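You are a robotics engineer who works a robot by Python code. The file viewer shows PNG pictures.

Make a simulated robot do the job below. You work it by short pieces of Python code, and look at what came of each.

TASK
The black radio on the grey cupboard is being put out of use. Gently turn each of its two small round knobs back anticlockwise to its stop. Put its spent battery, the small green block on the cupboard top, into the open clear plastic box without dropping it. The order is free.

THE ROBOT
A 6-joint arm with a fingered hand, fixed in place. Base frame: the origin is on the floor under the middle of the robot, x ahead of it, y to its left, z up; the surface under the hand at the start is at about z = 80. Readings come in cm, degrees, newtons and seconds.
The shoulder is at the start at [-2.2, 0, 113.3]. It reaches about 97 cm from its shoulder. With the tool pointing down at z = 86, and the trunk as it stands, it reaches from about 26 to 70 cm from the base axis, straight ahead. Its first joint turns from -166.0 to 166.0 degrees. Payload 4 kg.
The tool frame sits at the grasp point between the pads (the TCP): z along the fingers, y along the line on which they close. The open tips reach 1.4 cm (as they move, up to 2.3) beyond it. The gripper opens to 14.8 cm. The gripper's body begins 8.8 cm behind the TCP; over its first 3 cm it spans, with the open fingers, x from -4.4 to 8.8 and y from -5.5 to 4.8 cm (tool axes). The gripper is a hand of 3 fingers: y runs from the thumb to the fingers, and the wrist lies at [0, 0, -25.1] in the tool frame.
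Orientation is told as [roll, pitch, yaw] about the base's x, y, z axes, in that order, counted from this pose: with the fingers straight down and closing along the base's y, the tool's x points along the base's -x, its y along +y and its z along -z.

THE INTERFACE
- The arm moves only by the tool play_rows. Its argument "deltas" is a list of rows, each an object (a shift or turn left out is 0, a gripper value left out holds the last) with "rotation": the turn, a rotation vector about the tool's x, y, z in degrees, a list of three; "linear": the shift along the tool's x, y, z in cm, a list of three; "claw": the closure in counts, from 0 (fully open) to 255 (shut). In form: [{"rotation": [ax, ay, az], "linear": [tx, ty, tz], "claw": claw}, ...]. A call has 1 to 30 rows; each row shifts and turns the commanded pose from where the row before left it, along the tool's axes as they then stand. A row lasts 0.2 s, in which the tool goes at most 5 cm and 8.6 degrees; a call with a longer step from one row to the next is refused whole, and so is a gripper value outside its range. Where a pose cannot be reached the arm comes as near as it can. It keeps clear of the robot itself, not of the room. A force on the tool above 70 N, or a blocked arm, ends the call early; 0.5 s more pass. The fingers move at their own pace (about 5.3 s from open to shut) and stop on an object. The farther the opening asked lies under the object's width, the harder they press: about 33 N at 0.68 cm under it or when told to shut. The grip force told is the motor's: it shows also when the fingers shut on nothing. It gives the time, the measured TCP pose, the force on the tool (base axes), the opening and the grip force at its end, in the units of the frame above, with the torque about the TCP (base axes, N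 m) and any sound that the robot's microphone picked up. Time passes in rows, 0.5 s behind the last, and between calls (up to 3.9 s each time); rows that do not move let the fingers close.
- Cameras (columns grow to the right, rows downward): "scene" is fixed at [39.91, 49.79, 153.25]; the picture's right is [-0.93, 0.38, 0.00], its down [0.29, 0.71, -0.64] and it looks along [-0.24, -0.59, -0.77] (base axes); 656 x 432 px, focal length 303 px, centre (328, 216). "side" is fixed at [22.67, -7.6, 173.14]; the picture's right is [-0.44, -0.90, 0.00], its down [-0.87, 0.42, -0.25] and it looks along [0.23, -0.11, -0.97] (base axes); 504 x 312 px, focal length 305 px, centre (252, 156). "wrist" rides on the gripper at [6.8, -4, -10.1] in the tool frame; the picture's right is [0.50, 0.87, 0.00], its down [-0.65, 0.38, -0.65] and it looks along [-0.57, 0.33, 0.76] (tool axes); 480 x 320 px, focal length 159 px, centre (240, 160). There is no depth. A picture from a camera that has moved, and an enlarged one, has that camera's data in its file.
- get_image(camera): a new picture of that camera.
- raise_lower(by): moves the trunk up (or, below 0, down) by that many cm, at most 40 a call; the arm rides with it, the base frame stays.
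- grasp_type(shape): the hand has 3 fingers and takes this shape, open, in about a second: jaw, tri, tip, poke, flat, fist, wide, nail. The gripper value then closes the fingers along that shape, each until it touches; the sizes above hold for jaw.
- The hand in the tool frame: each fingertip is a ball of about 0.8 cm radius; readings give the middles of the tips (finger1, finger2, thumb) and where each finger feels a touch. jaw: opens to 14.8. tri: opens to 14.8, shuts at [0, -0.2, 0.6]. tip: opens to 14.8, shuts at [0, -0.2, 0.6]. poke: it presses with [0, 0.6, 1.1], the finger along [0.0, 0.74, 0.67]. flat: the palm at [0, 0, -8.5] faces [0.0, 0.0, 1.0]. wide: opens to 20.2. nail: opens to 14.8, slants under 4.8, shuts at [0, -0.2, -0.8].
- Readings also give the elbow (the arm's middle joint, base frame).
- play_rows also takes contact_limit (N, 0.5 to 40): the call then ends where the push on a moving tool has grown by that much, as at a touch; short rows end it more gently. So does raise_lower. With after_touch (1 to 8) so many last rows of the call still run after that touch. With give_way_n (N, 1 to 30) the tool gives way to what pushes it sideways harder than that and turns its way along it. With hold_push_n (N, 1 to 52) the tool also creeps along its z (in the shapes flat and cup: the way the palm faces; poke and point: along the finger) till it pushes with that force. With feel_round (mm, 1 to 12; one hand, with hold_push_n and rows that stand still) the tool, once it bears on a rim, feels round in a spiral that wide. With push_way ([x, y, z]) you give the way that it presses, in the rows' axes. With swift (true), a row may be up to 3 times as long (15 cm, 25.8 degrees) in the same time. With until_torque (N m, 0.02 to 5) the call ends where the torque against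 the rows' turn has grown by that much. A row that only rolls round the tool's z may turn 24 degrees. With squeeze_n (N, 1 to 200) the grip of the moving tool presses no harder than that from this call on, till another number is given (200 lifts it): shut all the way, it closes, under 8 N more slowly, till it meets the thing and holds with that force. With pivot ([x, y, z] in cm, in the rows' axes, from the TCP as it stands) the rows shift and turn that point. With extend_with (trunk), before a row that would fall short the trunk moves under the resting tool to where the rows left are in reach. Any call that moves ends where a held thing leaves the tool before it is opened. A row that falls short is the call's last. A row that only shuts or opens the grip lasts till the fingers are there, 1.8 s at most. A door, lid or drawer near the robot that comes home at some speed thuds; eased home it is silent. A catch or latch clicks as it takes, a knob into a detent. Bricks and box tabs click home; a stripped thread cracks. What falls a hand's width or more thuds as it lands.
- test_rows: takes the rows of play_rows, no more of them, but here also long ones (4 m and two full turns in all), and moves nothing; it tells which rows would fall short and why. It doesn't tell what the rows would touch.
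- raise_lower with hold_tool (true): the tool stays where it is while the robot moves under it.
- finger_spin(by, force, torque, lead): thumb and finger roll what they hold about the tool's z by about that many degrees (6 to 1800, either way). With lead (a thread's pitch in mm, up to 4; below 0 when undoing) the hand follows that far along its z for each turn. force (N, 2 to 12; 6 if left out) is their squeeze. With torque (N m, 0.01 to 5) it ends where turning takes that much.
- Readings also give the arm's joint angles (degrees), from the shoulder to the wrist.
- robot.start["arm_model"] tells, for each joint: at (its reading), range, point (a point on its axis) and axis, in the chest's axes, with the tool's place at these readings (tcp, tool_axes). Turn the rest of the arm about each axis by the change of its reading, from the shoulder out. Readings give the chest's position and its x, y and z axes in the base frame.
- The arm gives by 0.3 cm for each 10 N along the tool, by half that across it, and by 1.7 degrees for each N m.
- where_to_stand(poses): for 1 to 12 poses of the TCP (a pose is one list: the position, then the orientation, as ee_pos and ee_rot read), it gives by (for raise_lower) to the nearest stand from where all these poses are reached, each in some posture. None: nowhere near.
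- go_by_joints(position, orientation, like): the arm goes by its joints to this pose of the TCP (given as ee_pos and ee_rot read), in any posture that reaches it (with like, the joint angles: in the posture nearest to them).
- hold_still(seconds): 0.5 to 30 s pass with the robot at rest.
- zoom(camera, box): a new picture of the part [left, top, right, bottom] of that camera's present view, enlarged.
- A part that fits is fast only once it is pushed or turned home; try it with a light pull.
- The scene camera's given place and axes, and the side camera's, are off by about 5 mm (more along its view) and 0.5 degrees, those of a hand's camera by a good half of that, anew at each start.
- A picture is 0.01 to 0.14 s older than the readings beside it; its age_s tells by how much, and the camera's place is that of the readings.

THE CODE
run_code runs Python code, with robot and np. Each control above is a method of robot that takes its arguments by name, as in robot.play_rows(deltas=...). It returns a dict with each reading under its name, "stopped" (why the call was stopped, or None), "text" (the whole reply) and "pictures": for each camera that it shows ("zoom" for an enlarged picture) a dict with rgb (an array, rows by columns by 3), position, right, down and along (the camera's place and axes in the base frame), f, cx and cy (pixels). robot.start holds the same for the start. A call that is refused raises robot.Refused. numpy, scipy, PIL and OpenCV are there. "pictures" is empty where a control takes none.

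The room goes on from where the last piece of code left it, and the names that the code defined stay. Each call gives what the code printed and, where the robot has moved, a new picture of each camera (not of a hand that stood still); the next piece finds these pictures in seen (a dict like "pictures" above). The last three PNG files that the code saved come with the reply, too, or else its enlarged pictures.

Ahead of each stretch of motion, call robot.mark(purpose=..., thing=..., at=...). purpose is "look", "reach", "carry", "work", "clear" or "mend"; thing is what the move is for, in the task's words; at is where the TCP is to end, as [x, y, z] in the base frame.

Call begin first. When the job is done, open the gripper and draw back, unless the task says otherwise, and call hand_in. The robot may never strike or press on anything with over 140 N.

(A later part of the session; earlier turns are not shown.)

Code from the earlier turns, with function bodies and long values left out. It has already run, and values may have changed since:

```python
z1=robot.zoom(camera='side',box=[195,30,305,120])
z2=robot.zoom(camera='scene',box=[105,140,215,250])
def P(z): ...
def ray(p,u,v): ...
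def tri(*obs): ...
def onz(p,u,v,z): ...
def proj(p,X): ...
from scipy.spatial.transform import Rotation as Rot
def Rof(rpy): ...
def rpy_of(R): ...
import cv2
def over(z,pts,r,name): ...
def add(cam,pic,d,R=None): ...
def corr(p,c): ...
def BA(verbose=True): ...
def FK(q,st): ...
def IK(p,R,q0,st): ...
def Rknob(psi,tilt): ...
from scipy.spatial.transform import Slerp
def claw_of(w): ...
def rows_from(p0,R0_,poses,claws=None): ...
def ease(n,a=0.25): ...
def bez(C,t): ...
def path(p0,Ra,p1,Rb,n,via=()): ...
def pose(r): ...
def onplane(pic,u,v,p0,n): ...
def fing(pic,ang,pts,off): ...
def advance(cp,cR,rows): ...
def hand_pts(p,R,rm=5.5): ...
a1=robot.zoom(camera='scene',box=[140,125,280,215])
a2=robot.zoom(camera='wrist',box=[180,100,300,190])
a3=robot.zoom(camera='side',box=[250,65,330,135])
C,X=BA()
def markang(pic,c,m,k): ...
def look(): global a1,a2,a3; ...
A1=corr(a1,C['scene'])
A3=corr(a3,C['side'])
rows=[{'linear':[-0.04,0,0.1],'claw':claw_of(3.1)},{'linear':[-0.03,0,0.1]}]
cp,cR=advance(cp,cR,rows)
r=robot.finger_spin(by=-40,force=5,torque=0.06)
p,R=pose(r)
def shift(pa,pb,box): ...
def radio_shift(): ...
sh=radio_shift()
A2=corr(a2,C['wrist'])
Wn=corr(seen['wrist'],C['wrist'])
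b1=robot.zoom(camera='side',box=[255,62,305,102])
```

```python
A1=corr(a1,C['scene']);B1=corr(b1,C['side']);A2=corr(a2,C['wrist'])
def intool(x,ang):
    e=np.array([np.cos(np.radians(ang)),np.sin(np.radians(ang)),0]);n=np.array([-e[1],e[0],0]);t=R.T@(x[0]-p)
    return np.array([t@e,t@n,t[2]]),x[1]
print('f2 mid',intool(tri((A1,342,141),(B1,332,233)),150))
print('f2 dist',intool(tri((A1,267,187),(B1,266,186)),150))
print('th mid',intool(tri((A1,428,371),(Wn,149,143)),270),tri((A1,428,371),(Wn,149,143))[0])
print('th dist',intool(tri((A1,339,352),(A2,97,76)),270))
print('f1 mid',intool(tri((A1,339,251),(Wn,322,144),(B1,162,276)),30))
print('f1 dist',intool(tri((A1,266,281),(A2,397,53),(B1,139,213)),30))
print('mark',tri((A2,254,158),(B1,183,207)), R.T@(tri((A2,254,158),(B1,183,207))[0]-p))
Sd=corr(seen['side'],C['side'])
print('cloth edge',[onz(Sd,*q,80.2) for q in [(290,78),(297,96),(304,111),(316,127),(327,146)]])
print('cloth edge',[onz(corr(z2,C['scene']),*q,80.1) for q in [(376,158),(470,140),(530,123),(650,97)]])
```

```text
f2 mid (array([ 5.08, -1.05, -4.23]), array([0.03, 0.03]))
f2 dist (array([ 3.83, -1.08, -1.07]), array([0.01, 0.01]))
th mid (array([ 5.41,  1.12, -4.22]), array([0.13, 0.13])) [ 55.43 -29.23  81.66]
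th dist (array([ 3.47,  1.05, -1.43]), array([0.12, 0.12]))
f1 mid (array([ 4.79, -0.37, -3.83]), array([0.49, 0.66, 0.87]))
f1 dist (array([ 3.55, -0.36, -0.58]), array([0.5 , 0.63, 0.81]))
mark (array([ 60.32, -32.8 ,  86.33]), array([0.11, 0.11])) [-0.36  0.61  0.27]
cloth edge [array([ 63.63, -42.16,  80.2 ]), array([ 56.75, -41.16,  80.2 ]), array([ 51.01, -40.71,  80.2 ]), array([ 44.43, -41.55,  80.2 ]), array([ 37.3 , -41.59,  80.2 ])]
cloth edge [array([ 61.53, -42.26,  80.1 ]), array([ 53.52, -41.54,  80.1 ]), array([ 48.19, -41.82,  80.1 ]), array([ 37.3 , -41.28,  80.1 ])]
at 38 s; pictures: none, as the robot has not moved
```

```python
KL=np.array([60.43,-32.2,85.72]);KR=np.array([60.47,-36.83,85.72]);XF=62.05
def ev(a): return np.array([np.cos(np.radians(a)),np.sin(np.radians(a)),0])
def kpose(K,phi,tilt=7.5,depth=0.45,back=0,up=0,phit=270):
    # phi: direction of finger2 seen from the robot (0 right, 90 up); tilt is vertical at phi=phit
    Rt=Rknob(phit-480,tilt)
    Rk=Rot.from_euler('x',-(phi-phit),degrees=True).as_matrix()@Rt
    return K+[depth-back,0,up]-0.6*Rk[:,2],Rk
def clear(p,R,w,N):
    rr=w/2+0.8;tb=[];nb=[];fc=[]
    for a in (30,150,270):
        J=[ev(a)*(rr+0.08)+[0,0,.55],ev(a)*(3.3+0.88*(rr-1.65))+[0,0,-1.1],ev(a)*(4.8+0.6*(rr-1.65))+[0,0,-4.2],ev(a)*3.8+[0,0,-8.5]]
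        Q=p+np.concatenate([np.linspace(J[i],J[i+1],12) for i in range(3)])@R.T
        tb.append(Q[:,2].min()-80-1.0)
        dr=np.maximum(0,np.hypot(Q[:,1]-N[1],Q[:,2]-N[2])-1.3);dx=np.maximum(0,N[0]-Q[:,0])
        nb.append(np.hypot(dr,dx).min()-0.88);fc.append(XF-Q[:,0].max()-0.95)
    return np.array([min(tb),min(nb),min(fc)])
print('now',clear(p,R,3.0,KR))
for phi in range(250,361,10):
    a,b=kpose(KL,phi);q,e=IK(a,b,r['joint angles'],r)
    print('L',phi,clear(a,b,2.55,KR),clear(a,b,3.2,KR),q,FK(q,r)[2][5])
for phi in range(180,295,10):
    a,b=kpose(KR,phi);q,e=IK(a,b,[40,67,0,90,138,76,0],r)
    print('R',phi,clear(a,b,2.55,KL),clear(a,b,3.2,KL),q,FK(q,r)[2][5],(a+b@[6.8,-4,-10.1]))
```

```text
now [ 0.45 -0.19  0.38]
L 250 [ 0.6  -0.3   0.13] [ 0.42 -0.51  0.11] [ 39.53  66.97   0.    91.1  135.79  74.01 -25.06] [ 35.43 -33.35  88.87]
L 260 [0.4  0.01 0.13] [ 0.21 -0.15  0.11] [ 39.07  66.49   0.    92.1  137.55  73.63 -35.8 ] [ 35.43 -32.79  89.02]
L 270 [0.33 0.46 0.13] [0.14 0.36 0.11] [ 38.57  66.16   0.    92.99 139.45  73.51 -46.61] [ 35.43 -32.2   89.07]
L 280 [0.4  0.96 0.13] [0.21 0.9  0.11] [ 38.06  65.99   0.    93.76 141.42  73.67 -57.44] [ 35.43 -31.62  89.02]
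L 290 [0.6  1.43 0.13] [0.42 1.4  0.11] [ 37.54  65.97   0.    94.38 143.41  74.1  -68.26] [ 35.43 -31.06  88.86]
L 300 [0.92 1.83 0.13] [0.75 1.83 0.11] [ 37.05  66.11   0.    94.83 145.32  74.8  -79.03] [ 35.43 -30.53  88.62]
L 310 [1.36 1.43 0.13] [1.21 1.39 0.11] [ 36.58  66.41   0.    95.1  147.1   75.73 -89.71] [ 35.43 -30.05  88.28]
L 320 [1.9  1.03 0.13] [1.78 0.94 0.11] [  36.17   66.85    0.     95.19  148.69   76.85 -100.29] [ 35.43 -29.64  87.87]
L 330 [2.49 0.65 0.13] [2.4  0.51 0.11] [  35.82   67.42    0.     95.08  150.03   78.13 -110.75] [ 35.43 -29.3   87.39]
L 340 [1.68 0.33 0.13] [1.55 0.15 0.11] [  35.55   68.11    0.     94.79  151.09   79.51 -121.07] [ 35.43 -29.06  86.86]
L 350 [0.95 0.13 0.13] [ 0.8  -0.09  0.11] [  35.36   68.88    0.     94.32  151.84   80.94 -131.27] [ 35.43 -28.9   86.3 ]
L 360 [0.34 0.06 0.13] [ 0.17 -0.17  0.11] [  35.26   69.72    0.     93.68  152.26   82.37 -141.35] [ 35.43 -28.85  85.71]
R 180 [0.34 0.01 0.09] [ 0.17 -0.22  0.07] [ 44.54  75.39   0.    75.59 127.14  79.18  52.01] [ 35.47 -40.19  85.72] [ 51.34 -46.05  85.78]
R 190 [0.95 0.08 0.09] [ 0.8  -0.13  0.07] [ 44.55  74.5    0.    76.47 126.73  77.93  42.19] [ 35.47 -40.14  86.3 ] [ 51.34 -45.9   87.38]
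R 200 [1.68 0.3  0.09] [1.55 0.12 0.07] [ 44.49  73.58   0.    77.49 126.64  76.68  32.21] [ 35.47 -39.98  86.86] [ 51.34 -45.47  88.93]
R 210 [2.49 0.62 0.09] [2.4  0.49 0.07] [ 44.36  72.66   0.    78.62 126.87  75.45  22.07] [ 35.47 -39.74  87.39] [ 51.34 -44.78  90.38]
R 220 [1.9  1.01 0.09] [1.78 0.93 0.07] [ 44.16  71.75   0.    79.83 127.44  74.29  11.76] [ 35.47 -39.4   87.87] [ 51.34 -43.85  91.69]
R 230 [1.36 1.43 0.09] [1.21 1.39 0.07] [ 43.89  70.9    0.    81.09 128.33  73.24   1.28] [ 35.47 -38.99  88.28] [ 51.34 -42.71  92.82]
R 240 [0.92 1.83 0.09] [0.75 1.83 0.07] [ 43.57  70.12   0.    82.34 129.52  72.34  -9.35] [ 35.47 -38.51  88.62] [ 51.34 -41.38  93.74]
R 250 [0.6  1.43 0.09] [0.42 1.4  0.07] [ 43.2   69.45   0.    83.56 130.99  71.63 -20.12] [ 35.47 -37.98  88.87] [ 51.34 -39.92  94.4 ]
R 260 [0.4  0.95 0.09] [0.21 0.9  0.07] [ 42.78  68.9    0.    84.71 132.69  71.16 -31.  ] [ 35.47 -37.42  89.02] [ 51.34 -38.37  94.81]
R 270 [0.33 0.44 0.09] [0.14 0.34 0.07] [ 42.34  68.49   0.    85.75 134.55  70.94 -41.95] [ 35.47 -36.83  89.07] [ 51.34 -36.77  94.94]
R 280 [ 0.4  -0.03  0.09] [ 0.21 -0.18  0.07] [ 41.88  68.24   0.    86.66 136.52  70.99 -52.94] [ 35.47 -36.25  89.02] [ 51.34 -35.17  94.79]
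R 290 [ 0.6  -0.35  0.09] [ 0.42 -0.56  0.07] [ 41.42  68.15   0.    87.41 138.52  71.31 -63.93] [ 35.47 -35.69  88.87] [ 51.34 -33.62  94.36]
at 38 s; pictures: none, as the robot has not moved
```

```python
def windback(K,phi_a,phi_b,n,back=0.0,start=None,**kw):
    p,R=start if start is not None else pose(r)
    pa,Ra=kpose(K,phi_a,**kw);dp=p-pa;dR=Rot.from_matrix(R@Ra.T).as_rotvec()
    out=[]
    for i,t in enumerate(ease(n,0.2)):
        u=(i+1)/n
        a,b=kpose(K,phi_a+(phi_b-phi_a)*t,back=back*min(1,4*u,3*(1-u)),**kw)
        out.append((a+dp*(1-t),Rot.from_rotvec(dR*(1-t)).as_matrix()@b))
    return p,R,out
p,R,ps_=windback(KL,368.5,269,16,back=0.7)
print(np.array([clear(a,b,3.1,KR) for a,b in ps_]).T)
robot.mark(purpose='work',thing='left knob of the radio',at=ps_[-1][0].tolist())
r=robot.play_rows(deltas=rows_from(p,R,ps_),contact_limit=4);print(r['text']);print(ps_[-1][0])
if r['stopped'] is None:
    r=robot.play_rows(deltas=[{'claw':255},{'claw':255},{'claw':255}],squeeze_n=5);print(r['text'])
look()
```

```text
[[ 0.47  0.62  0.92  1.37  1.89  2.47  2.6   2.06  1.57  1.15  0.8   0.52
   0.32  0.22  0.18  0.17]
 [-0.14 -0.05  0.06  0.25  0.39  0.59  0.84  1.12  1.43  1.75  1.65  1.31
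   0.94  0.62  0.41  0.32]
 [ 0.54  0.68  0.81  0.93  0.88  0.84  0.81  0.79  0.78  0.78  0.74  0.61
   0.49  0.37  0.24  0.11]]
clock: 41.6
ee_pos: [60.27, -32.17, 85.66]
ee_rot: [-75.2, 58.2, 102.7]
contact_force: [0.0, -0.6, -0.2]
wrist_torque: [0.03, 0.05, 0.01]
gripper_width: 2.92
grasp_force: 0.1
shape: tip
fingertips: [[2.01, 1.24, 0.59], [-1.96, 1.19, 0.62], [-0.02, -2.33, 0.6]]
joint angles: [38.6, 66.3, 0.0, 92.9, 139.2, 73.4, -45.6]
elbow: [27.07, -22.35, 121.37]
joints allow a turn about the tool's z of: [210.0, -120.0]
trunk travel left (down, up): [-28.2, 3.5]
chest position: [-5.19, -0.02, 113.61]
chest axes: [[0.9922, 0.0, -0.1245], [0.0, 1.0, 0.0], [0.1245, 0.0, 0.9922]]
[ 60.29 -32.2   85.8 ]
clock: 42.8
ee_pos: [60.29, -32.13, 85.73]
ee_rot: [-75.3, 58.3, 102.6]
contact_force: [0.2, -1.7, -0.2]
mean force: [-0.35, -0.54, 0.15]
wrist_torque: [-0.05, 0.02, -0.04]
gripper_width: 2.26
grasp_force: 4.8
shape: tip
fingertips: [[1.79, 1.03, 0.64], [-1.73, 0.99, 0.57], [-0.1, -1.81, 0.61]]
touch: [[1.26, 0.81, 0.72], [-1.07, 0.74, 0.56], [0.01, -1.22, 0.59]]
joint angles: [38.5, 66.3, 0.0, 92.9, 139.4, 73.4, -45.7]
elbow: [26.73, -22.3, 121.46]
joints allow a turn about the tool's z of: [210.0, -120.0]
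trunk travel left (down, up): [-28.2, 3.5]
chest position: [-5.18, -0.03, 113.61]
chest axes: [[0.9922, 0.0, -0.1246], [0.0, 1.0, 0.0001], [0.1246, -0.0001, 0.9922]]
at 43 s; pictures: scene, wrist, side, 069_zoom.png, 070_zoom.png, 071_zoom.png
```

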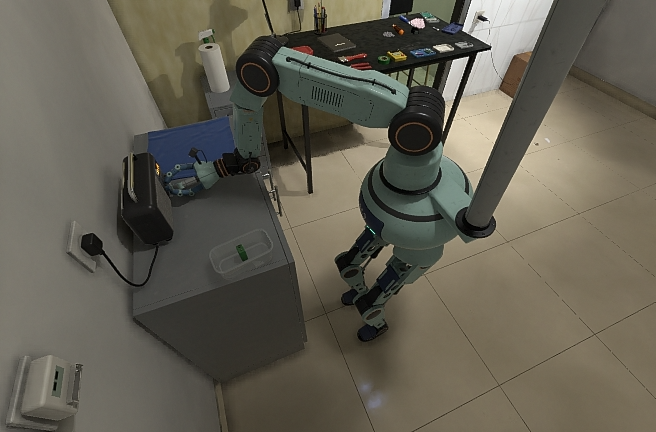

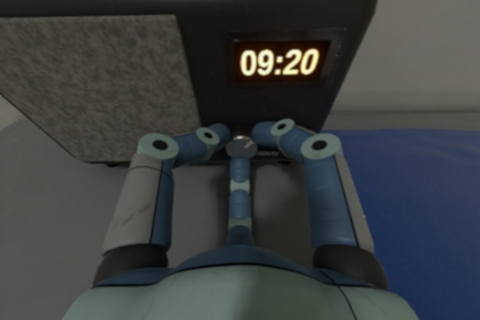

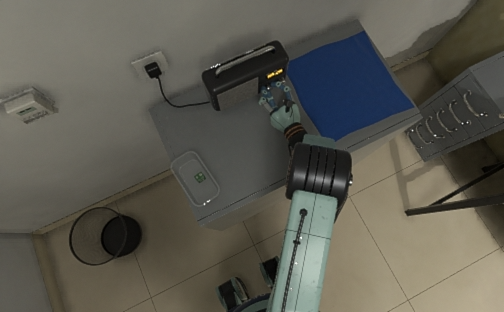

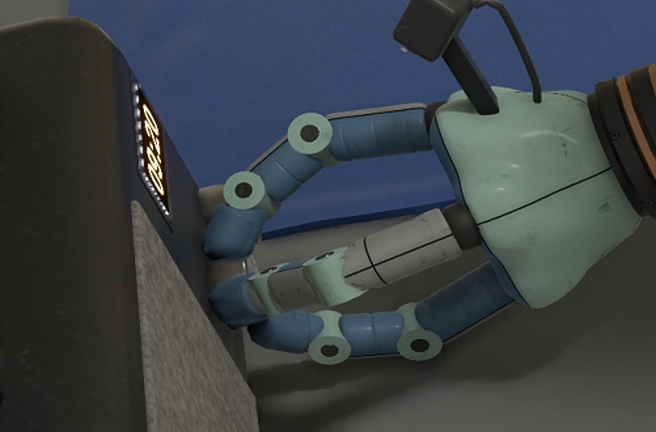

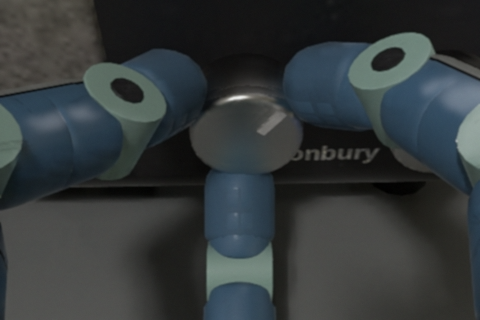

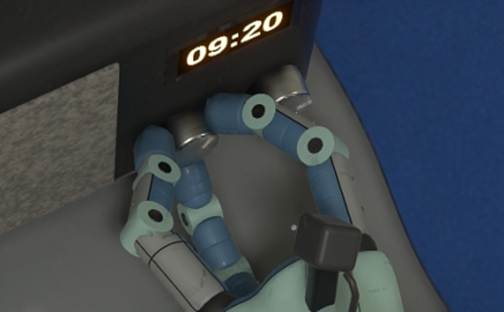

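```python
def centre(r):
    T=np.array(r['fingertips'])[:,:2]
    return np.linalg.solve(2*(T[1:]-T[0]),(T[1:]**2).sum(1)-(T[0]**2).sum())
def turn_rows(r,steps,c=None):
    p,R=pose(r)
    if c is None: c=centre(r)
    c=p+R@np.r_[c,0.6];out=[]
    for a in np.cumsum(steps):
        Q=Rot.from_euler('x',-a,degrees=True).as_matrix();out.append((c+Q@(p-c),Q@R))
    return rows_from(p,R,out)
def phi_of(r):
    d=pose(r)[1]@ev(150);return np.degrees(np.arctan2(d[2],-d[1]))%360
print(centre(r),phi_of(r))
r=robot.play_rows(deltas=turn_rows(r,[2,4]+[5]*13+[3]),until_torque=0.08);print(r['text'],phi_of(r))
look()
```

```text
[0.04 0.15] 269.14070123175094
clock: 46.6
ee_pos: [60.37, -32.04, 85.57]
ee_rot: [83.4, 58.4, -102.3]
contact_force: [-0.5, 0.6, 0.9]
wrist_torque: [0.03, -0.07, 0.01]
gripper_width: 2.32
grasp_force: 5.4
shape: tip
fingertips: [[1.8, 0.88, 0.57], [-1.73, 0.99, 0.57], [0.01, -1.7, 0.45]]
touch: [[1.2, 0.72, 0.78], [-1.04, 0.65, 0.49], [-0.02, -1.22, 0.59]]
joint angles: [35.7, 68.1, 0.0, 94.7, 150.4, 78.7, -112.2]
elbow: [28.1, -21.09, 119.91]
joints allow a turn about the tool's z of: [280.0, -60.0]
trunk travel left (down, up): [-28.2, 3.5]
chest position: [-5.19, -0.02, 113.61]
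chest axes: [[0.9922, 0.0, -0.1245], [0.0, 1.0, 0.0], [0.1245, 0.0, 0.9922]]
heard: click
stopped in row 14: the torque grew by the amount asked; the commanded pose is now the measured one 331.21743582957544
at 47 s; pictures: scene, wrist, side, 074_zoom.png, 075_zoom.png, 076_zoom.png
```

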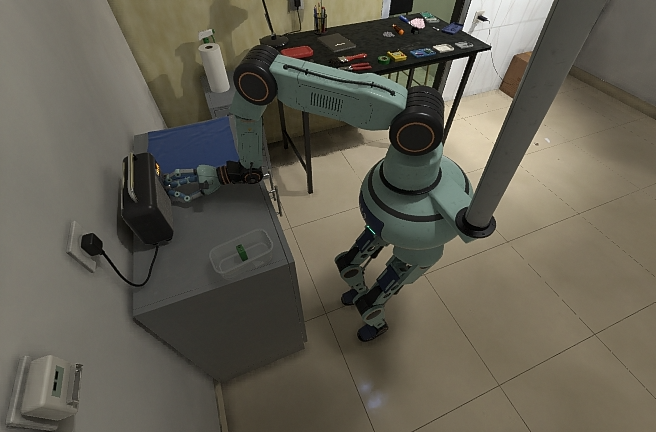

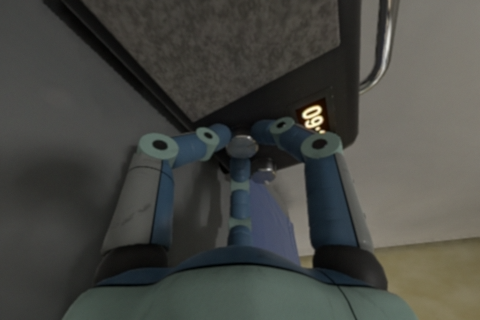

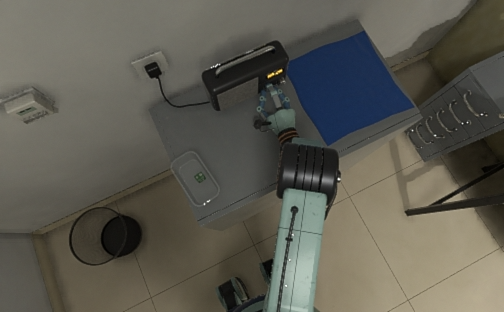

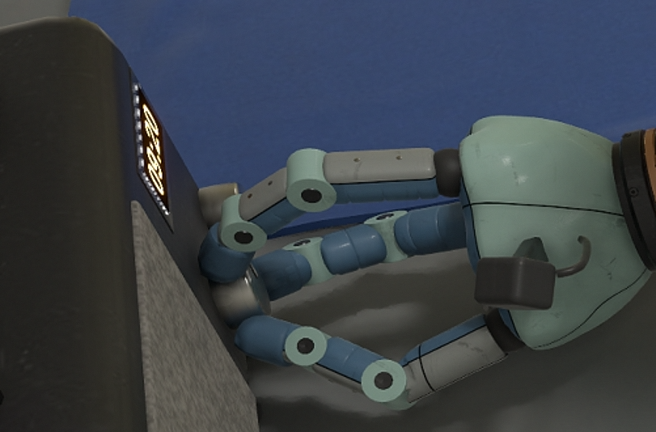

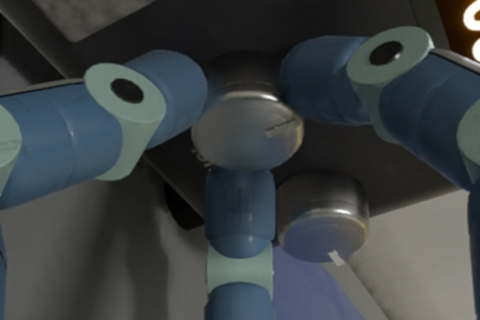

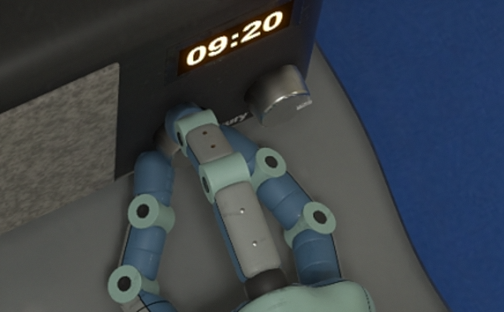

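```python
def mang(pic,c,m,x=60.43):
    A=corr(pic,C['wrist']);n=np.array([1.,0,0])
    a=onplane(A,*c,np.array([x,0,0]),n);b=onplane(A,*m,np.array([x,0,0]),n);d=b-a
    return round(np.degrees(np.arctan2(-d[1],d[2])),1),a
print('left',mang(a2,(266,131),(298,118),60.33),'right',mang(a2,(331,251),(341,264),60.37))
print(mang(a2,(248,131),(298,118)),mang(a2,(322,235),(341,264),60.47))
w=robot.zoom(camera='wrist',box=[220,128,282,190])
```

```text
left (np.float64(-0.8), array([ 60.33, -32.15,  86.2 ])) right (np.float64(89.4), array([ 60.37, -37.34,  85.7 ]))
(np.float64(9.2), array([ 60.43, -32.04,  85.8 ])) (np.float64(92.2), array([ 60.47, -36.63,  85.73]))
at 47 s; pictures: 078_zoom.png
```

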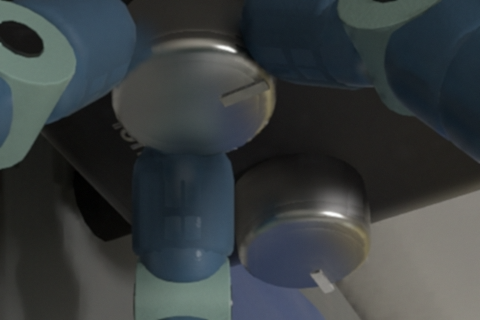

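```python
rows=[{'claw':255}]+turn_rows(r,[1.5]*7)
r=robot.play_rows(deltas=rows,until_torque=0.16,squeeze_n=11);print(r['text'],phi_of(r))
w=robot.zoom(camera='wrist',box=[220,128,282,190])
```

```text
clock: 48.9
ee_pos: [60.38, -32.03, 85.56]
ee_rot: [86.8, 48.5, -99.6]
contact_force: [0.1, 2.1, -0.3]
wrist_torque: [0.15, -0.03, 0.01]
gripper_width: 2.32
grasp_force: 11.1
shape: tip
fingertips: [[1.71, 1.12, 0.56], [-1.72, 0.75, 0.44], [0.01, -1.7, 0.45]]
touch: [[1.19, 0.81, 0.63], [-1.23, 0.63, 0.48], [-0.02, -1.22, 0.72]]
joint angles: [35.4, 68.9, 0.0, 94.3, 151.5, 80.2, -122.6]
elbow: [28.62, -21.22, 119.5]
joints allow a turn about the tool's z of: [290.0, -50.0]
trunk travel left (down, up): [-28.2, 3.5]
chest position: [-5.16, -0.0, 113.61]
chest axes: [[0.9922, 0.0, -0.1248], [0.0, 1.0, -0.0002], [0.1248, 0.0002, 0.9922]] 341.30296190667434
at 49 s; pictures: scene, wrist, side, 080_zoom.png
```

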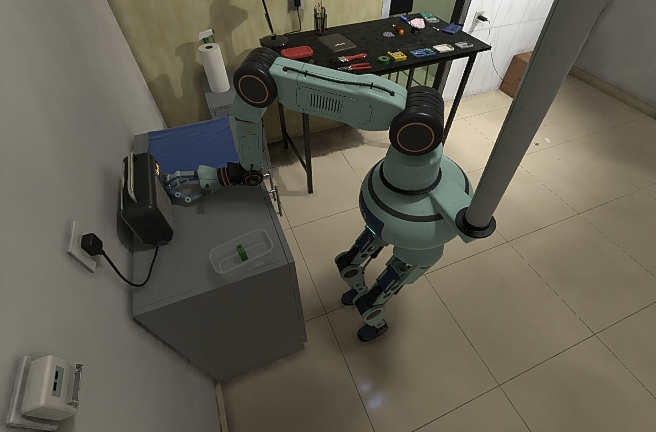

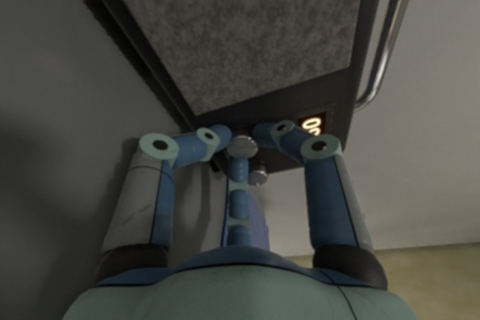

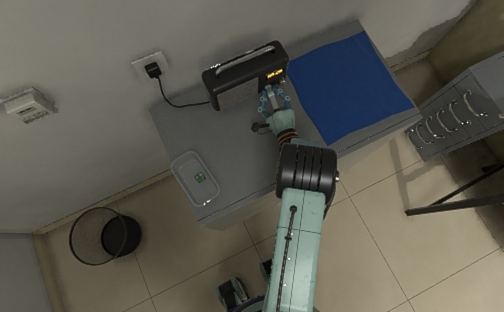

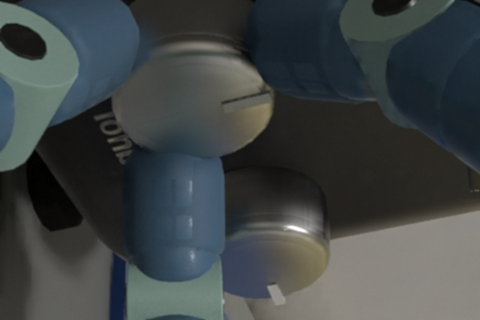

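```python
print('left',mang(w,(222,105),(270,96),60.33),'right',mang(w,(273,286),(280,304),60.37))
KL=np.array([60.43,-32.2,85.68]);KR=np.array([60.47,-36.82,85.68])
kw=dict(tilt=5.5,depth=0.42,phit=370)
for phi in range(320,386,10):
    a,b=kpose(KR,phi,**kw);q,e=IK(a,b,r['joint angles'],r)
    print('R',phi,clear(a,b,2.35,KL),clear(a,b,3.2,KL),q,FK(q,r)[2][5],(a+b@[6.8,-4,-10.1]))
p,R=pose(r)
pR,RR=kpose(KR,324,**kw)
pm=p+[-2.4,0,0.15]
out=path(p,R,pm,R,5)
n=14
sl2=Slerp([0,1],Rot.from_matrix([R,RR]));tr=np.r_[ease(9,0.3),np.ones(5)]
inn=[(bez([pm,pm+[-0.8,-1.5,0.3],pR+[-3.6,0,0.4],pR+[-2.6,0,0.1],pR+[-1.2,0,0],pR],t),sl2(min(1,u)).as_matrix()) for t,u in zip(ease(n),tr)]
for a,b in out+inn: print(a,clear(a,b,3.2,KL),clear(a,b,3.2,KR)[1].round(2))
```

```text
left (np.float64(4.2), array([ 60.33, -32.19,  86.14])) right (np.float64(91.8), array([ 60.37, -37.45,  85.68]))
R 320 [1.76 0.26 0.11] [1.6  0.03 0.08] [ 43.71  72.1    0.    80.64 130.08  75.52 -89.83] [ 35.34 -38.71  87.26] [ 50.1  -31.53  91.37]
R 330 [2.53 0.58 0.11] [2.4  0.42 0.08] [  43.52   71.48    0.     81.56  130.75   74.77 -100.18] [ 35.34 -38.41  87.56] [ 50.1  -30.62  90.36]
R 340 [1.89 0.98 0.11] [1.72 0.88 0.08] [  43.28   70.92    0.     82.47  131.63   74.14 -110.64] [ 35.34 -38.05  87.81] [ 50.1  -29.9   89.21]
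R 350 [1.31 1.4  0.11] [1.11 1.36 0.08] [  43.     70.43    0.     83.37  132.7    73.66 -121.19] [ 35.34 -37.67  87.99] [ 50.1  -29.39  87.96]
R 360 [0.83 1.81 0.11] [0.61 1.82 0.08] [  42.69   70.03    0.     84.21  133.94   73.34 -131.82] [ 35.34 -37.25  88.1 ] [ 50.1  -29.11  86.63]
R 370 [0.47 1.41 0.11] [0.23 1.38 0.08] [  42.37   69.73    0.     84.98  135.28   73.2  -142.49] [ 35.34 -36.82  88.14] [ 50.1  -29.06  85.28]
R 380 [0.24 0.92 0.11] [-0.01  0.85  0.08] [  42.03   69.55    0.     85.65  136.7    73.25 -153.19] [ 35.34 -36.4   88.1 ] [ 50.1  -29.25  83.94]
[ 60.13 -32.03  85.58] [1.26 0.2  0.25] 0.3
[ 59.5  -32.03  85.62] [1.3  0.26 0.89] 0.58
[ 58.86 -32.03  85.65] [1.34 0.56 1.52] 0.97
[ 58.23 -32.03  85.69] [1.38 1.04 2.15] 1.48
[ 57.98 -32.03  85.71] [1.39 1.25 2.4 ] 1.69
[ 57.93 -32.13  85.73] [1.45 1.26 2.47] 1.69
[ 57.77 -32.48  85.79] [1.64 1.28 2.63] 1.68
[ 57.56 -33.13  85.86] [1.93 1.4  2.85] 1.72
[ 57.36 -34.07  85.93] [2.23 1.63 3.05] 1.85
[ 57.29 -34.94  85.96] [2.5  1.76 3.1 ] 1.85
[ 57.38 -35.66  85.95] [2.49 1.75 3.01] 1.71
[ 57.61 -36.19  85.92] [2.27 1.65 2.77] 1.49
[ 57.97 -36.54  85.87] [2.1  1.44 2.41] 1.22
[ 58.43 -36.74  85.82] [2.01 1.13 1.94] 0.9
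[ 58.97 -36.83  85.77] [1.96 0.79 1.4 ] 0.57
[ 59.54 -36.86  85.74] [1.93 0.5  0.83] 0.33
[ 59.96 -36.86  85.72] [1.91 0.31 0.41] 0.3
[ 60.21 -36.86  85.72] [1.91 0.21 0.16] 0.29
[ 60.29 -36.86  85.72] [1.91 0.17 0.08] 0.29
at 49 s; pictures: none, as the robot has not moved
```

```python
kw=dict(tilt=6.5,depth=0.40,phit=378)
pR,RR=kpose(KR,325,**kw)
robot.mark(purpose='clear',thing='left knob of the radio',at=pm.tolist())
rows=[{'claw':claw_of(3.2)}]+rows_from(p,R,out)
r=robot.play_rows(deltas=rows);print(r['text'])
wl=robot.zoom(camera='wrist',box=[215,112,285,182])
assert r['stopped'] is None
robot.mark(purpose='reach',thing='right knob of the radio',at=pR.tolist())
p,R=pose(r)
sl2=Slerp([0,1],Rot.from_matrix([R,RR]))
inn=[(bez([p,p+[-0.5,-1.5,0.3],pR+[-3.4,0,0.4],pR+[-2.6,0,0.1],pR+[-1.2,0,0],pR],t),sl2(min(1,u)).as_matrix()) for t,u in zip(ease(n),tr)]
r=robot.play_rows(deltas=rows_from(p,R,inn),contact_limit=3);print(r['text'],pR)
look()
```

```text
clock: 51.0
ee_pos: [57.89, -32.18, 85.49]
ee_rot: [87.0, 48.2, -99.7]
contact_force: [-0.4, -0.4, -0.4]
wrist_torque: [0.02, 0.02, -0.02]
gripper_width: 3.26
grasp_force: 0.0
shape: tip
fingertips: [[2.1, 1.25, 0.58], [-2.1, 1.16, 0.56], [0.02, -2.37, 0.62]]
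joint angles: [37.0, 68.1, 0.0, 98.2, 150.4, 83.2, -124.1]
elbow: [27.8, -21.86, 120.15]
joints allow a turn about the tool's z of: [290.0, -40.0]
trunk travel left (down, up): [-28.2, 3.5]
chest position: [-5.18, -0.02, 113.61]
chest axes: [[0.9922, 0.0, -0.1246], [0.0, 1.0, 0.0], [0.1246, 0.0, 0.9922]]
clock: 54.8
ee_pos: [60.18, -36.96, 85.77]
ee_rot: [80.2, 64.7, -93.6]
contact_force: [0.2, 0.7, 0.0]
wrist_torque: [0.0, 0.03, 0.01]
gripper_width: 3.26
grasp_force: 0.0
shape: tip
fingertips: [[2.1, 1.25, 0.58], [-2.1, 1.16, 0.56], [0.02, -2.37, 0.62]]
joint angles: [44.1, 72.1, 0.0, 80.0, 128.4, 75.0, -94.1]
elbow: [24.97, -25.57, 118.08]
joints allow a turn about the tool's z of: [260.0, -70.0]
trunk travel left (down, up): [-28.2, 3.5]
chest position: [-5.17, -0.01, 113.61]
chest axes: [[0.9922, 0.0, -0.1246], [0.0, 1.0, -0.0001], [0.1246, 0.0001, 0.9922]] [ 60.27 -36.87  85.72]
at 55 s; pictures: scene, wrist, side, 085_zoom.png, 086_zoom.png, 087_zoom.png
```

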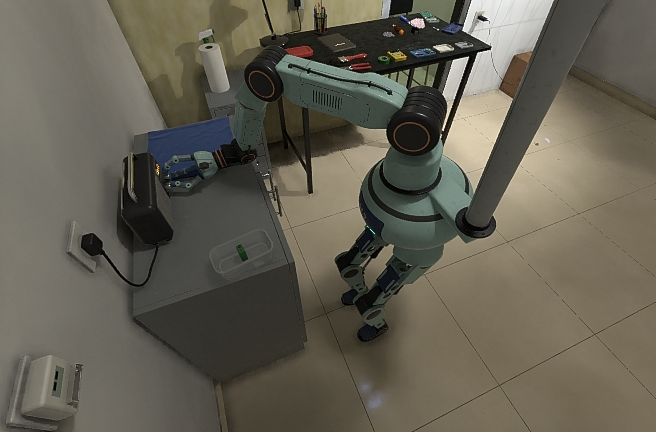

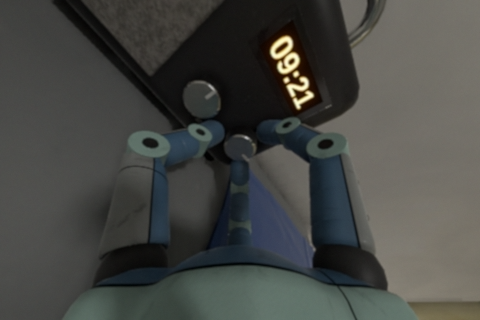

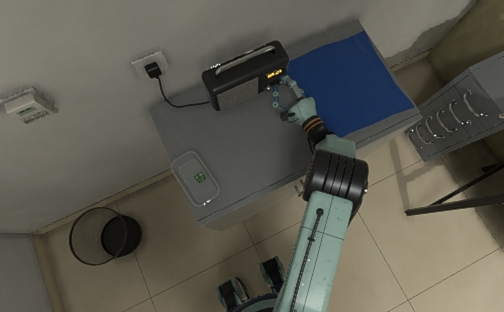

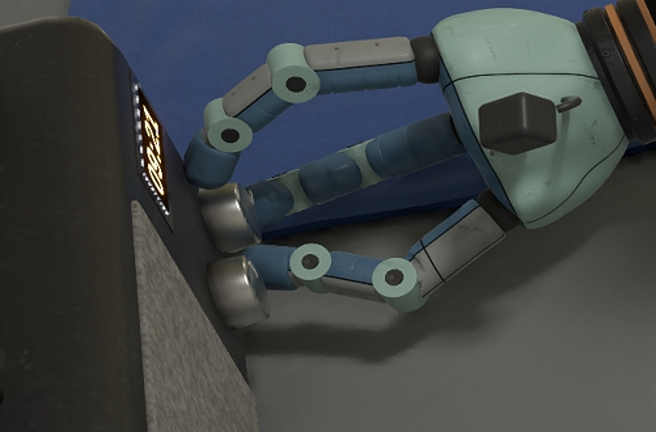

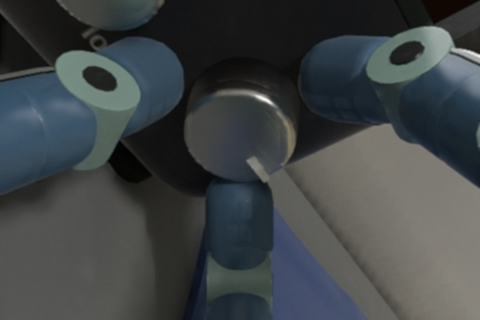

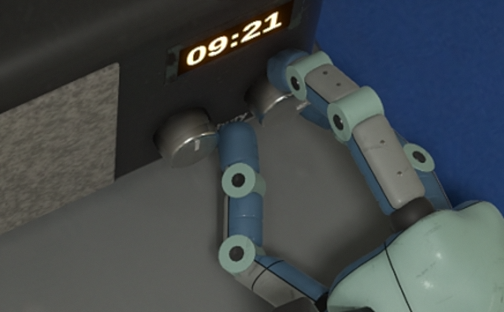

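```python
robot.mark(purpose='work',thing='right knob of the radio',at=pR.tolist())
r=robot.play_rows(deltas=[{'claw':255},{'claw':255}],squeeze_n=6);print(r['text'],centre(r),phi_of(r))
assert 2.0<r['gripper_width']<2.8
r=robot.play_rows(deltas=turn_rows(r,[2,4]+[5]*8+[4,2]),until_torque=0.08);print(r['text'],phi_of(r))
look()
```

```text
clock: 56.0
ee_pos: [60.16, -37.01, 85.75]
ee_rot: [80.2, 64.7, -93.7]
contact_force: [-0.5, -1.2, 0.4]
mean force: [-0.22, -0.2, 0.03]
wrist_torque: [0.0, 0.02, -0.01]
gripper_width: 2.36
grasp_force: 3.9
shape: tip
fingertips: [[1.59, 0.91, 0.56], [-1.63, 0.95, 0.59], [0.08, -1.9, 0.63]]
touch: [[1.11, 0.58, 0.7], [-1.23, 0.78, 0.62], [0.09, -1.39, 0.49]]
joint angles: [44.1, 72.1, 0.0, 80.0, 128.4, 75.0, -94.1]
elbow: [24.97, -25.57, 118.08]
joints allow a turn about the tool's z of: [260.0, -70.0]
trunk travel left (down, up): [-28.2, 3.5]
chest position: [-5.17, -0.02, 113.61]
chest axes: [[0.9922, 0.0, -0.1246], [0.0, 1.0, 0.0], [0.1246, 0.0, 0.9922]] [-0.03 -0.03] 325.06153566303044
clock: 58.9
ee_pos: [60.19, -36.72, 85.9]
ee_rot: [83.3, 12.6, -91.2]
contact_force: [-0.8, -1.8, 0.1]
wrist_torque: [0.01, 0.02, -0.02]
gripper_width: 2.42
grasp_force: 5.4
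shape: tip
fingertips: [[1.65, 0.8, 0.48], [-1.75, 0.91, 0.6], [0.04, -2.01, 0.55]]
touch: [[1.04, 0.53, 0.65], [-1.31, 0.58, 0.64], [-0.08, -1.43, 0.51]]
joint angles: [42.4, 69.1, 0.0, 85.5, 134.7, 72.2, -149.5]
elbow: [25.56, -24.49, 119.63]
joints allow a turn about the tool's z of: [320.0, -20.0]
trunk travel left (down, up): [-28.2, 3.5]
chest position: [-5.17, -0.06, 113.61]
chest axes: [[0.9922, 0.0, -0.1247], [0.0, 1.0, 0.0004], [0.1247, -0.0004, 0.9922]] 17.213078226289444
at 59 s; pictures: scene, wrist, side, 091_zoom.png, 092_zoom.png, 093_zoom.png
```

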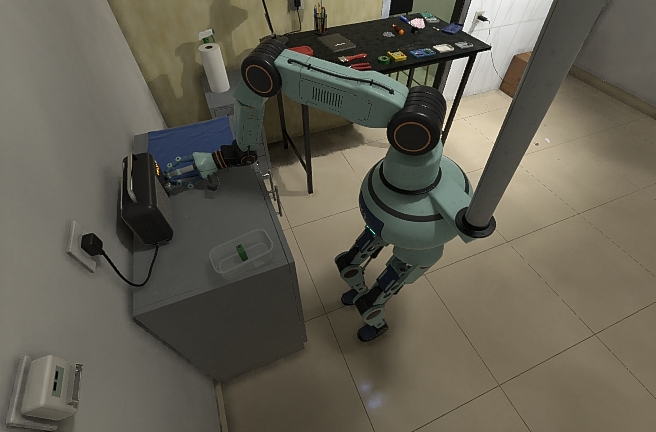

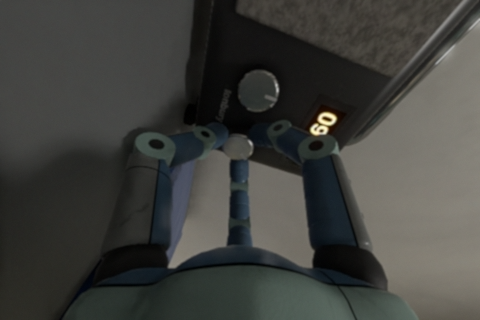

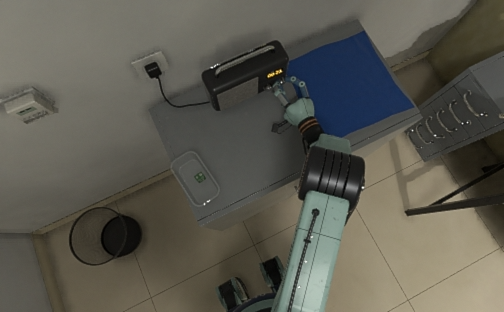

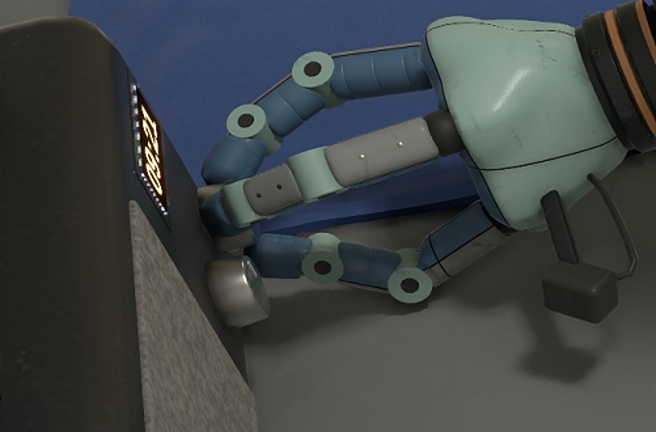

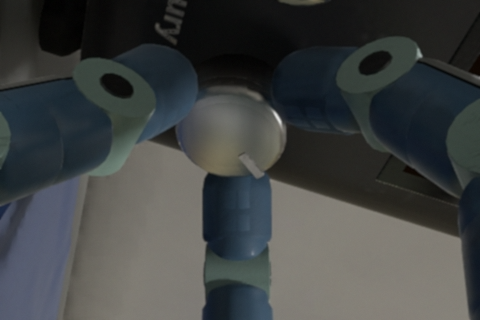

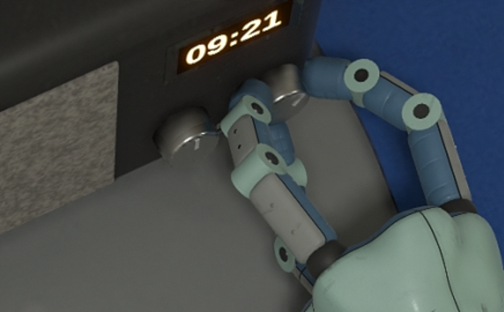

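```python
print('right',mang(a2,(242,155),(260,176),60.37))
rows=[{'claw':claw_of(3.1)}]+turn_rows(r,[-3,-6,-8,-8,-8,-8,-7,-4],c=[0,0])
r=robot.play_rows(deltas=rows);print(r['text'],phi_of(r))
assert r['stopped'] is None
r=robot.play_rows(deltas=[{'claw':255},{'claw':255}],squeeze_n=9);print(r['text'],centre(r))
assert 2.0<r['gripper_width']<2.8
r=robot.play_rows(deltas=turn_rows(r,[2,4,5,5,5,5,4,3,3]+[2]*8),until_torque=0.11);print(r['text'],phi_of(r))
look()
```

```text
right (np.float64(36.0), array([ 60.37, -37.2 ,  86.01]))
clock: 61.6
ee_pos: [60.3, -36.92, 85.9]
ee_rot: [81.0, 64.7, -93.2]
contact_force: [0.0, -0.2, 0.6]
wrist_torque: [0.01, 0.0, 0.03]
gripper_width: 3.09
grasp_force: 0.0
shape: tip
fingertips: [[1.99, 1.05, 0.64], [-2.07, 1.07, 0.58], [-0.02, -2.4, 0.61]]
joint angles: [44.0, 72.1, 0.0, 80.1, 128.7, 75.3, -94.2]
elbow: [24.78, -25.66, 117.87]
joints allow a turn about the tool's z of: [260.0, -70.0]
trunk travel left (down, up): [-28.2, 3.5]
chest position: [-5.18, -0.02, 113.61]
chest axes: [[0.9922, 0.0, -0.1246], [0.0, 1.0, 0.0], [0.1246, 0.0, 0.9922]] 325.0953257563226
clock: 62.9
ee_pos: [60.31, -36.93, 85.88]
ee_rot: [81.0, 64.6, -93.2]
contact_force: [-0.2, -0.8, 0.6]
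mean force: [0.08, -0.5, 0.12]
wrist_torque: [-0.01, 0.03, -0.02]
gripper_width: 2.28
grasp_force: 6.3
shape: tip
fingertips: [[1.51, 0.85, 0.65], [-1.84, 1.0, 0.7], [-0.02, -1.8, 0.5]]
touch: [[1.07, 0.58, 0.75], [-1.38, 0.66, 0.63], [-0.1, -1.33, 0.52]]
joint angles: [44.0, 72.1, 0.0, 80.1, 128.8, 75.3, -94.3]
elbow: [24.78, -25.66, 117.87]
joints allow a turn about the tool's z of: [260.0, -70.0]
trunk travel left (down, up): [-28.2, 3.5]
chest position: [-5.17, -0.03, 113.61]
chest axes: [[0.9922, 0.0, -0.1247], [0.0, 1.0, 0.0001], [0.1247, -0.0001, 0.9922]] [-0.2   0.07]
clock: 66.5
ee_pos: [60.25, -36.56, 85.71]
ee_rot: [83.6, 19.1, -91.2]
contact_force: [0.7, -0.2, -0.2]
wrist_torque: [0.09, -0.02, -0.04]
gripper_width: 2.27
grasp_force: 8.9
shape: tip
fingertips: [[1.25, 0.94, 0.54], [-2.05, 0.93, 0.64], [-0.02, -1.8, 0.5]]
touch: [[0.85, 0.57, 0.6], [-1.53, 0.55, 0.52], [-0.03, -1.27, 0.52]]
joint angles: [42.5, 69.7, 0.0, 84.6, 134.0, 72.8, -142.8]
elbow: [25.51, -24.74, 119.19]
joints allow a turn about the tool's z of: [310.0, -30.0]
trunk travel left (down, up): [-28.2, 3.5]
chest position: [-5.18, -0.01, 113.61]
chest axes: [[0.9922, 0.0, -0.1246], [0.0, 1.0, -0.0001], [0.1246, 0.0001, 0.9922]]
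heard: click
stopped in row 15: the torque grew by the amount asked; the commanded pose is now the measured one 10.734965768359482
at 66 s; pictures: scene, wrist, side, 098_zoom.png, 099_zoom.png, 100_zoom.png
```

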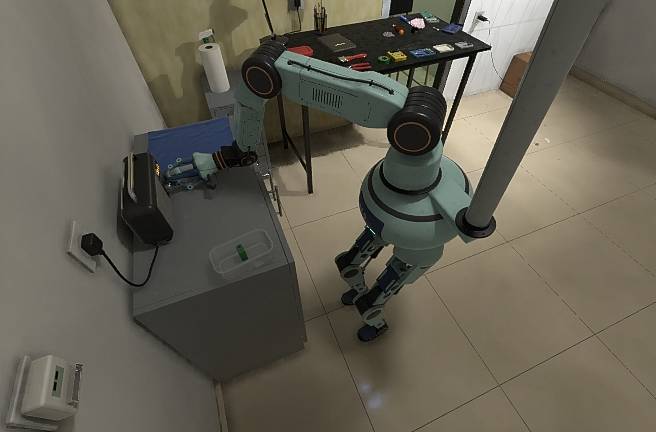

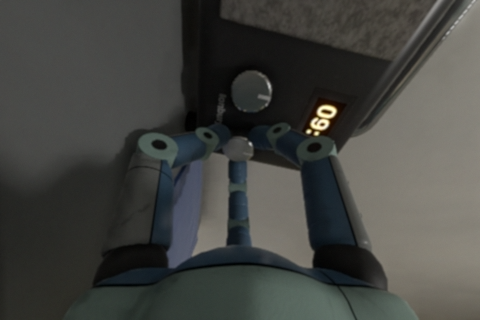

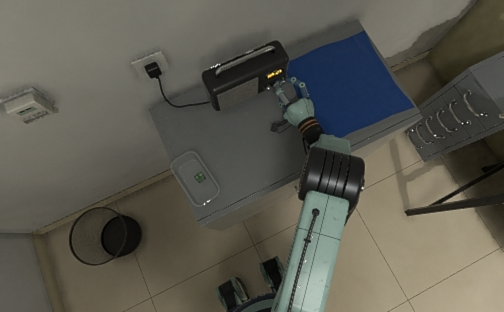

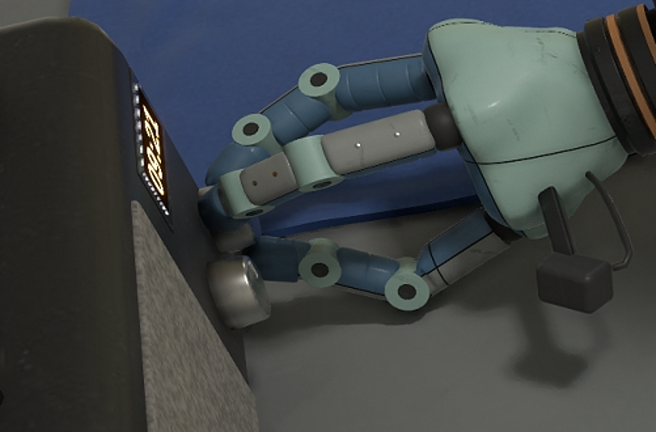

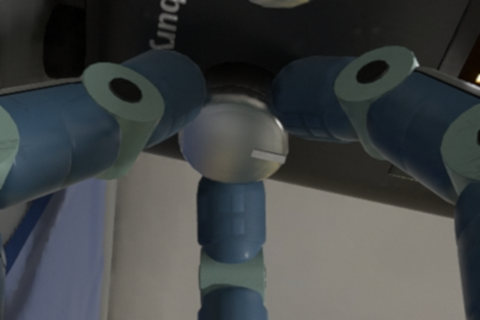

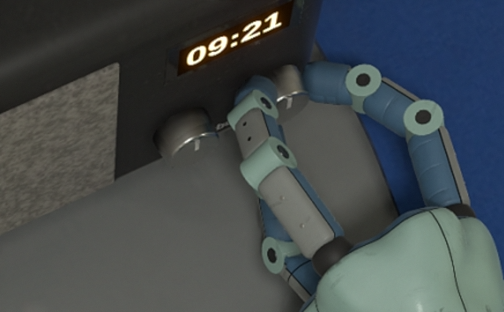

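```python
m=mang(a2,(251,153),(285,160),60.37);print('right',m)
assert abs(m[0])<6
p,R=pose(r);print(p+R@np.r_[centre(r),0.6])
pend=np.array([47.,-36.8,94.])
robot.mark(purpose='clear',thing='right knob of the radio',at=pend.tolist())
p1=p+[0,-0.15,0.0]
ps_=[(p,R),(p1,R)]+[(bez([p1,p1+[-4,-0.2,0.1],p1+[-9,-0.1,0.3],pend],t),R) for t in ease(12,0.3)]
print(np.array([np.r_[a,clear(a,b,3.5,KL),clear(a,b,3.5,KR)[1]] for a,b in ps_]))
rows=rows_from(p,R,ps_,[claw_of(3.5)]*9+[0]*5)+[{'claw':0}]*2
r=robot.play_rows(deltas=rows);print(r['text'])
f1=robot.zoom(camera='side',box=[255,62,305,102])
f2=robot.zoom(camera='scene',box=[195,215,305,295])
u=proj(corr(r['pictures']['wrist'] if 'wrist' in r['pictures'] else robot.get_image(camera='wrist')['pictures']['wrist'],C['wrist']),(KL+KR)/2);print(u)
f3=robot.zoom(camera='wrist',box=[int(u[0]-45),int(u[1]-35),int(u[0]+45),int(u[1]+35)])
```

```text
right (np.float64(-0.7), array([ 60.37, -36.98,  86.08]))
[ 60.84 -36.94  85.55]
[[ 60.25 -36.56  85.71   0.14   1.1    0.12   0.18]
 [ 60.25 -36.71  85.71   0.14   1.22   0.12   0.33]
 [ 60.05 -36.72  85.72   0.14   1.23   0.32   0.34]
 [ 59.45 -36.75  85.73   0.16   1.27   0.92   0.42]
 [ 58.41 -36.78  85.79   0.21   1.67   1.96   1.04]
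 [ 56.92 -36.81  85.95   0.38   2.75   3.45   2.32]
 [ 55.33 -36.83  86.3    0.72   4.18   5.04   3.86]
 [ 53.72 -36.83  86.9    1.32   5.8    6.65   5.48]
 [ 52.1  -36.83  87.83   2.26   7.56   8.27   7.2 ]
 [ 50.48 -36.82  89.17   3.6    9.13   9.89   8.84]
 [ 48.93 -36.81  90.94   5.37  10.83  11.44  10.5 ]
 [ 47.85 -36.8   92.52   6.95  12.19  12.52  11.85]
 [ 47.21 -36.8   93.61   8.04  13.1   13.16  12.76]
 [ 47.   -36.8   94.     8.43  13.42  13.37  13.08]]
clock: 70.4
ee_pos: [47.12, -37.01, 94.03]
ee_rot: [83.7, 18.8, -91.2]
contact_force: [-0.5, -0.2, -0.3]
mean force: [-0.11, 0.02, 0.04]
wrist_torque: [0.02, -0.01, 0.01]
gripper_width: 14.75
grasp_force: 0.0
shape: tip
fingertips: [[7.12, 4.09, 0.59], [-7.05, 4.13, 0.58], [0.06, -8.18, 0.58]]
joint angles: [55.0, 54.3, 0.0, 109.9, 123.4, 82.4, -148.1]
elbow: [18.63, -26.78, 129.52]
joints allow a turn about the tool's z of: [320.0, -20.0]
trunk travel left (down, up): [-28.2, 3.5]
chest position: [-5.18, -0.03, 113.61]
chest axes: [[0.9922, 0.0, -0.1246], [0.0, 1.0, 0.0], [0.1246, -0.0001, 0.9922]]
[193.77  64.68]
at 70 s; pictures: scene, wrist, side, 103_zoom.png, 104_zoom.png, 106_zoom.png
```

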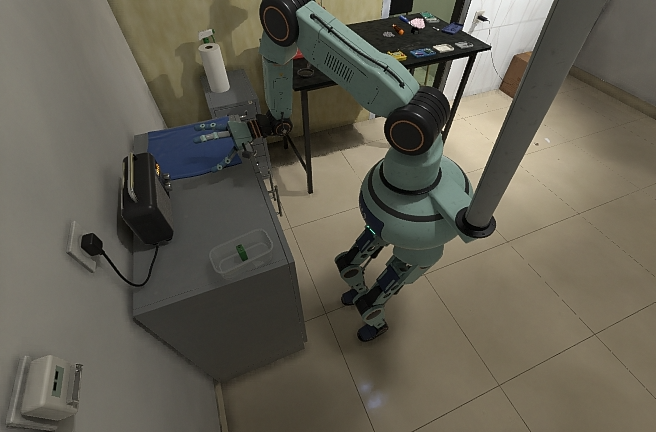

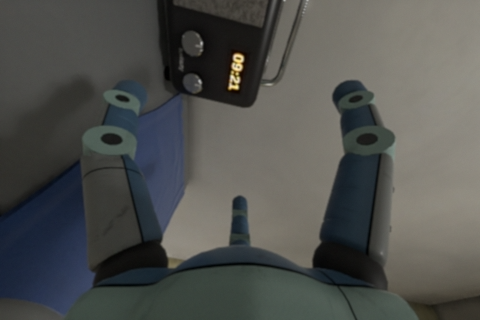

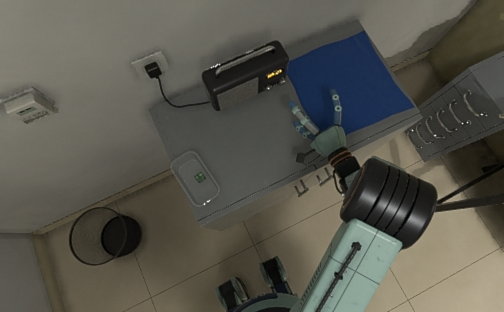

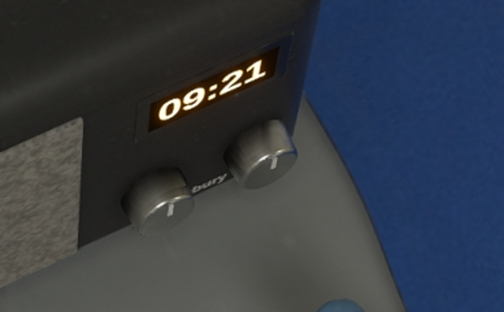

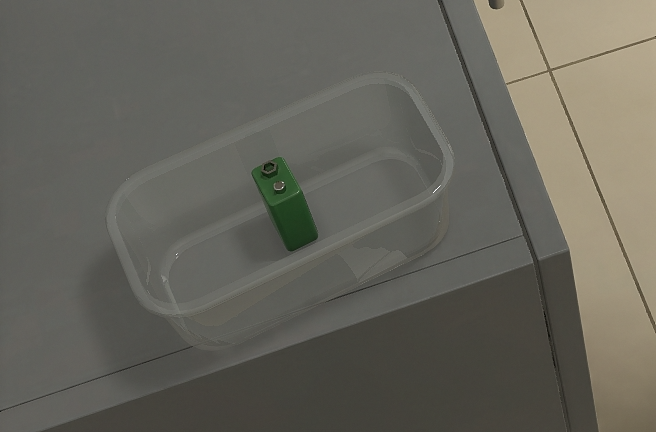

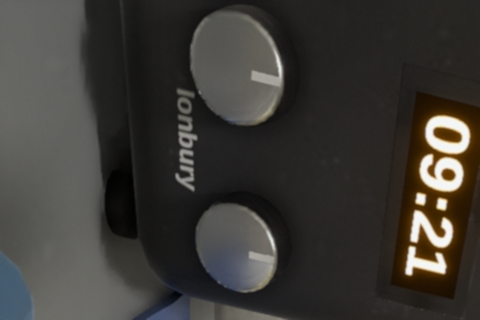

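```python
print('left',mang(f3,(251,76),(279,80),60.35),'right',mang(f3,(249,255.5),(273,259),60.37))
sh=radio_shift()
```

```text
left (np.float64(-5.0), array([ 60.35, -32.32,  85.89])) right (np.float64(-5.0), array([ 60.37, -37.03,  85.91]))
display [ 0.01 -1.2 ] [-1.13  0.53] [ 0.12 -0.07 -0.07]
gTL [ 1.17 -0.03] [ 0.14 -1.73] [-0.05 -0.08  0.06]
gBL [ 1.09 -0.02] [ 0.63 -1.03] [-0.04 -0.09 -0.01]
at 70 s; pictures: 108_zoom.png, 109_zoom.png
```

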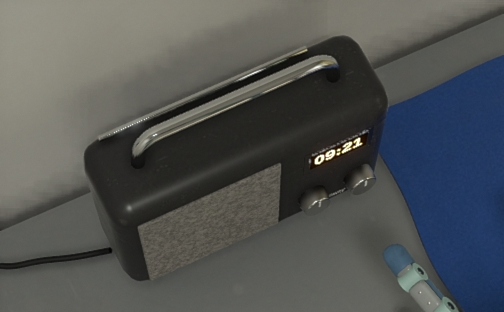

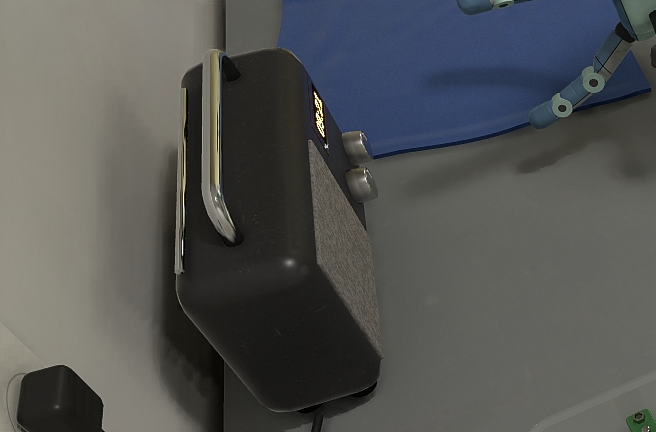

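Request:
hand_in()

```text
Handed in.
```

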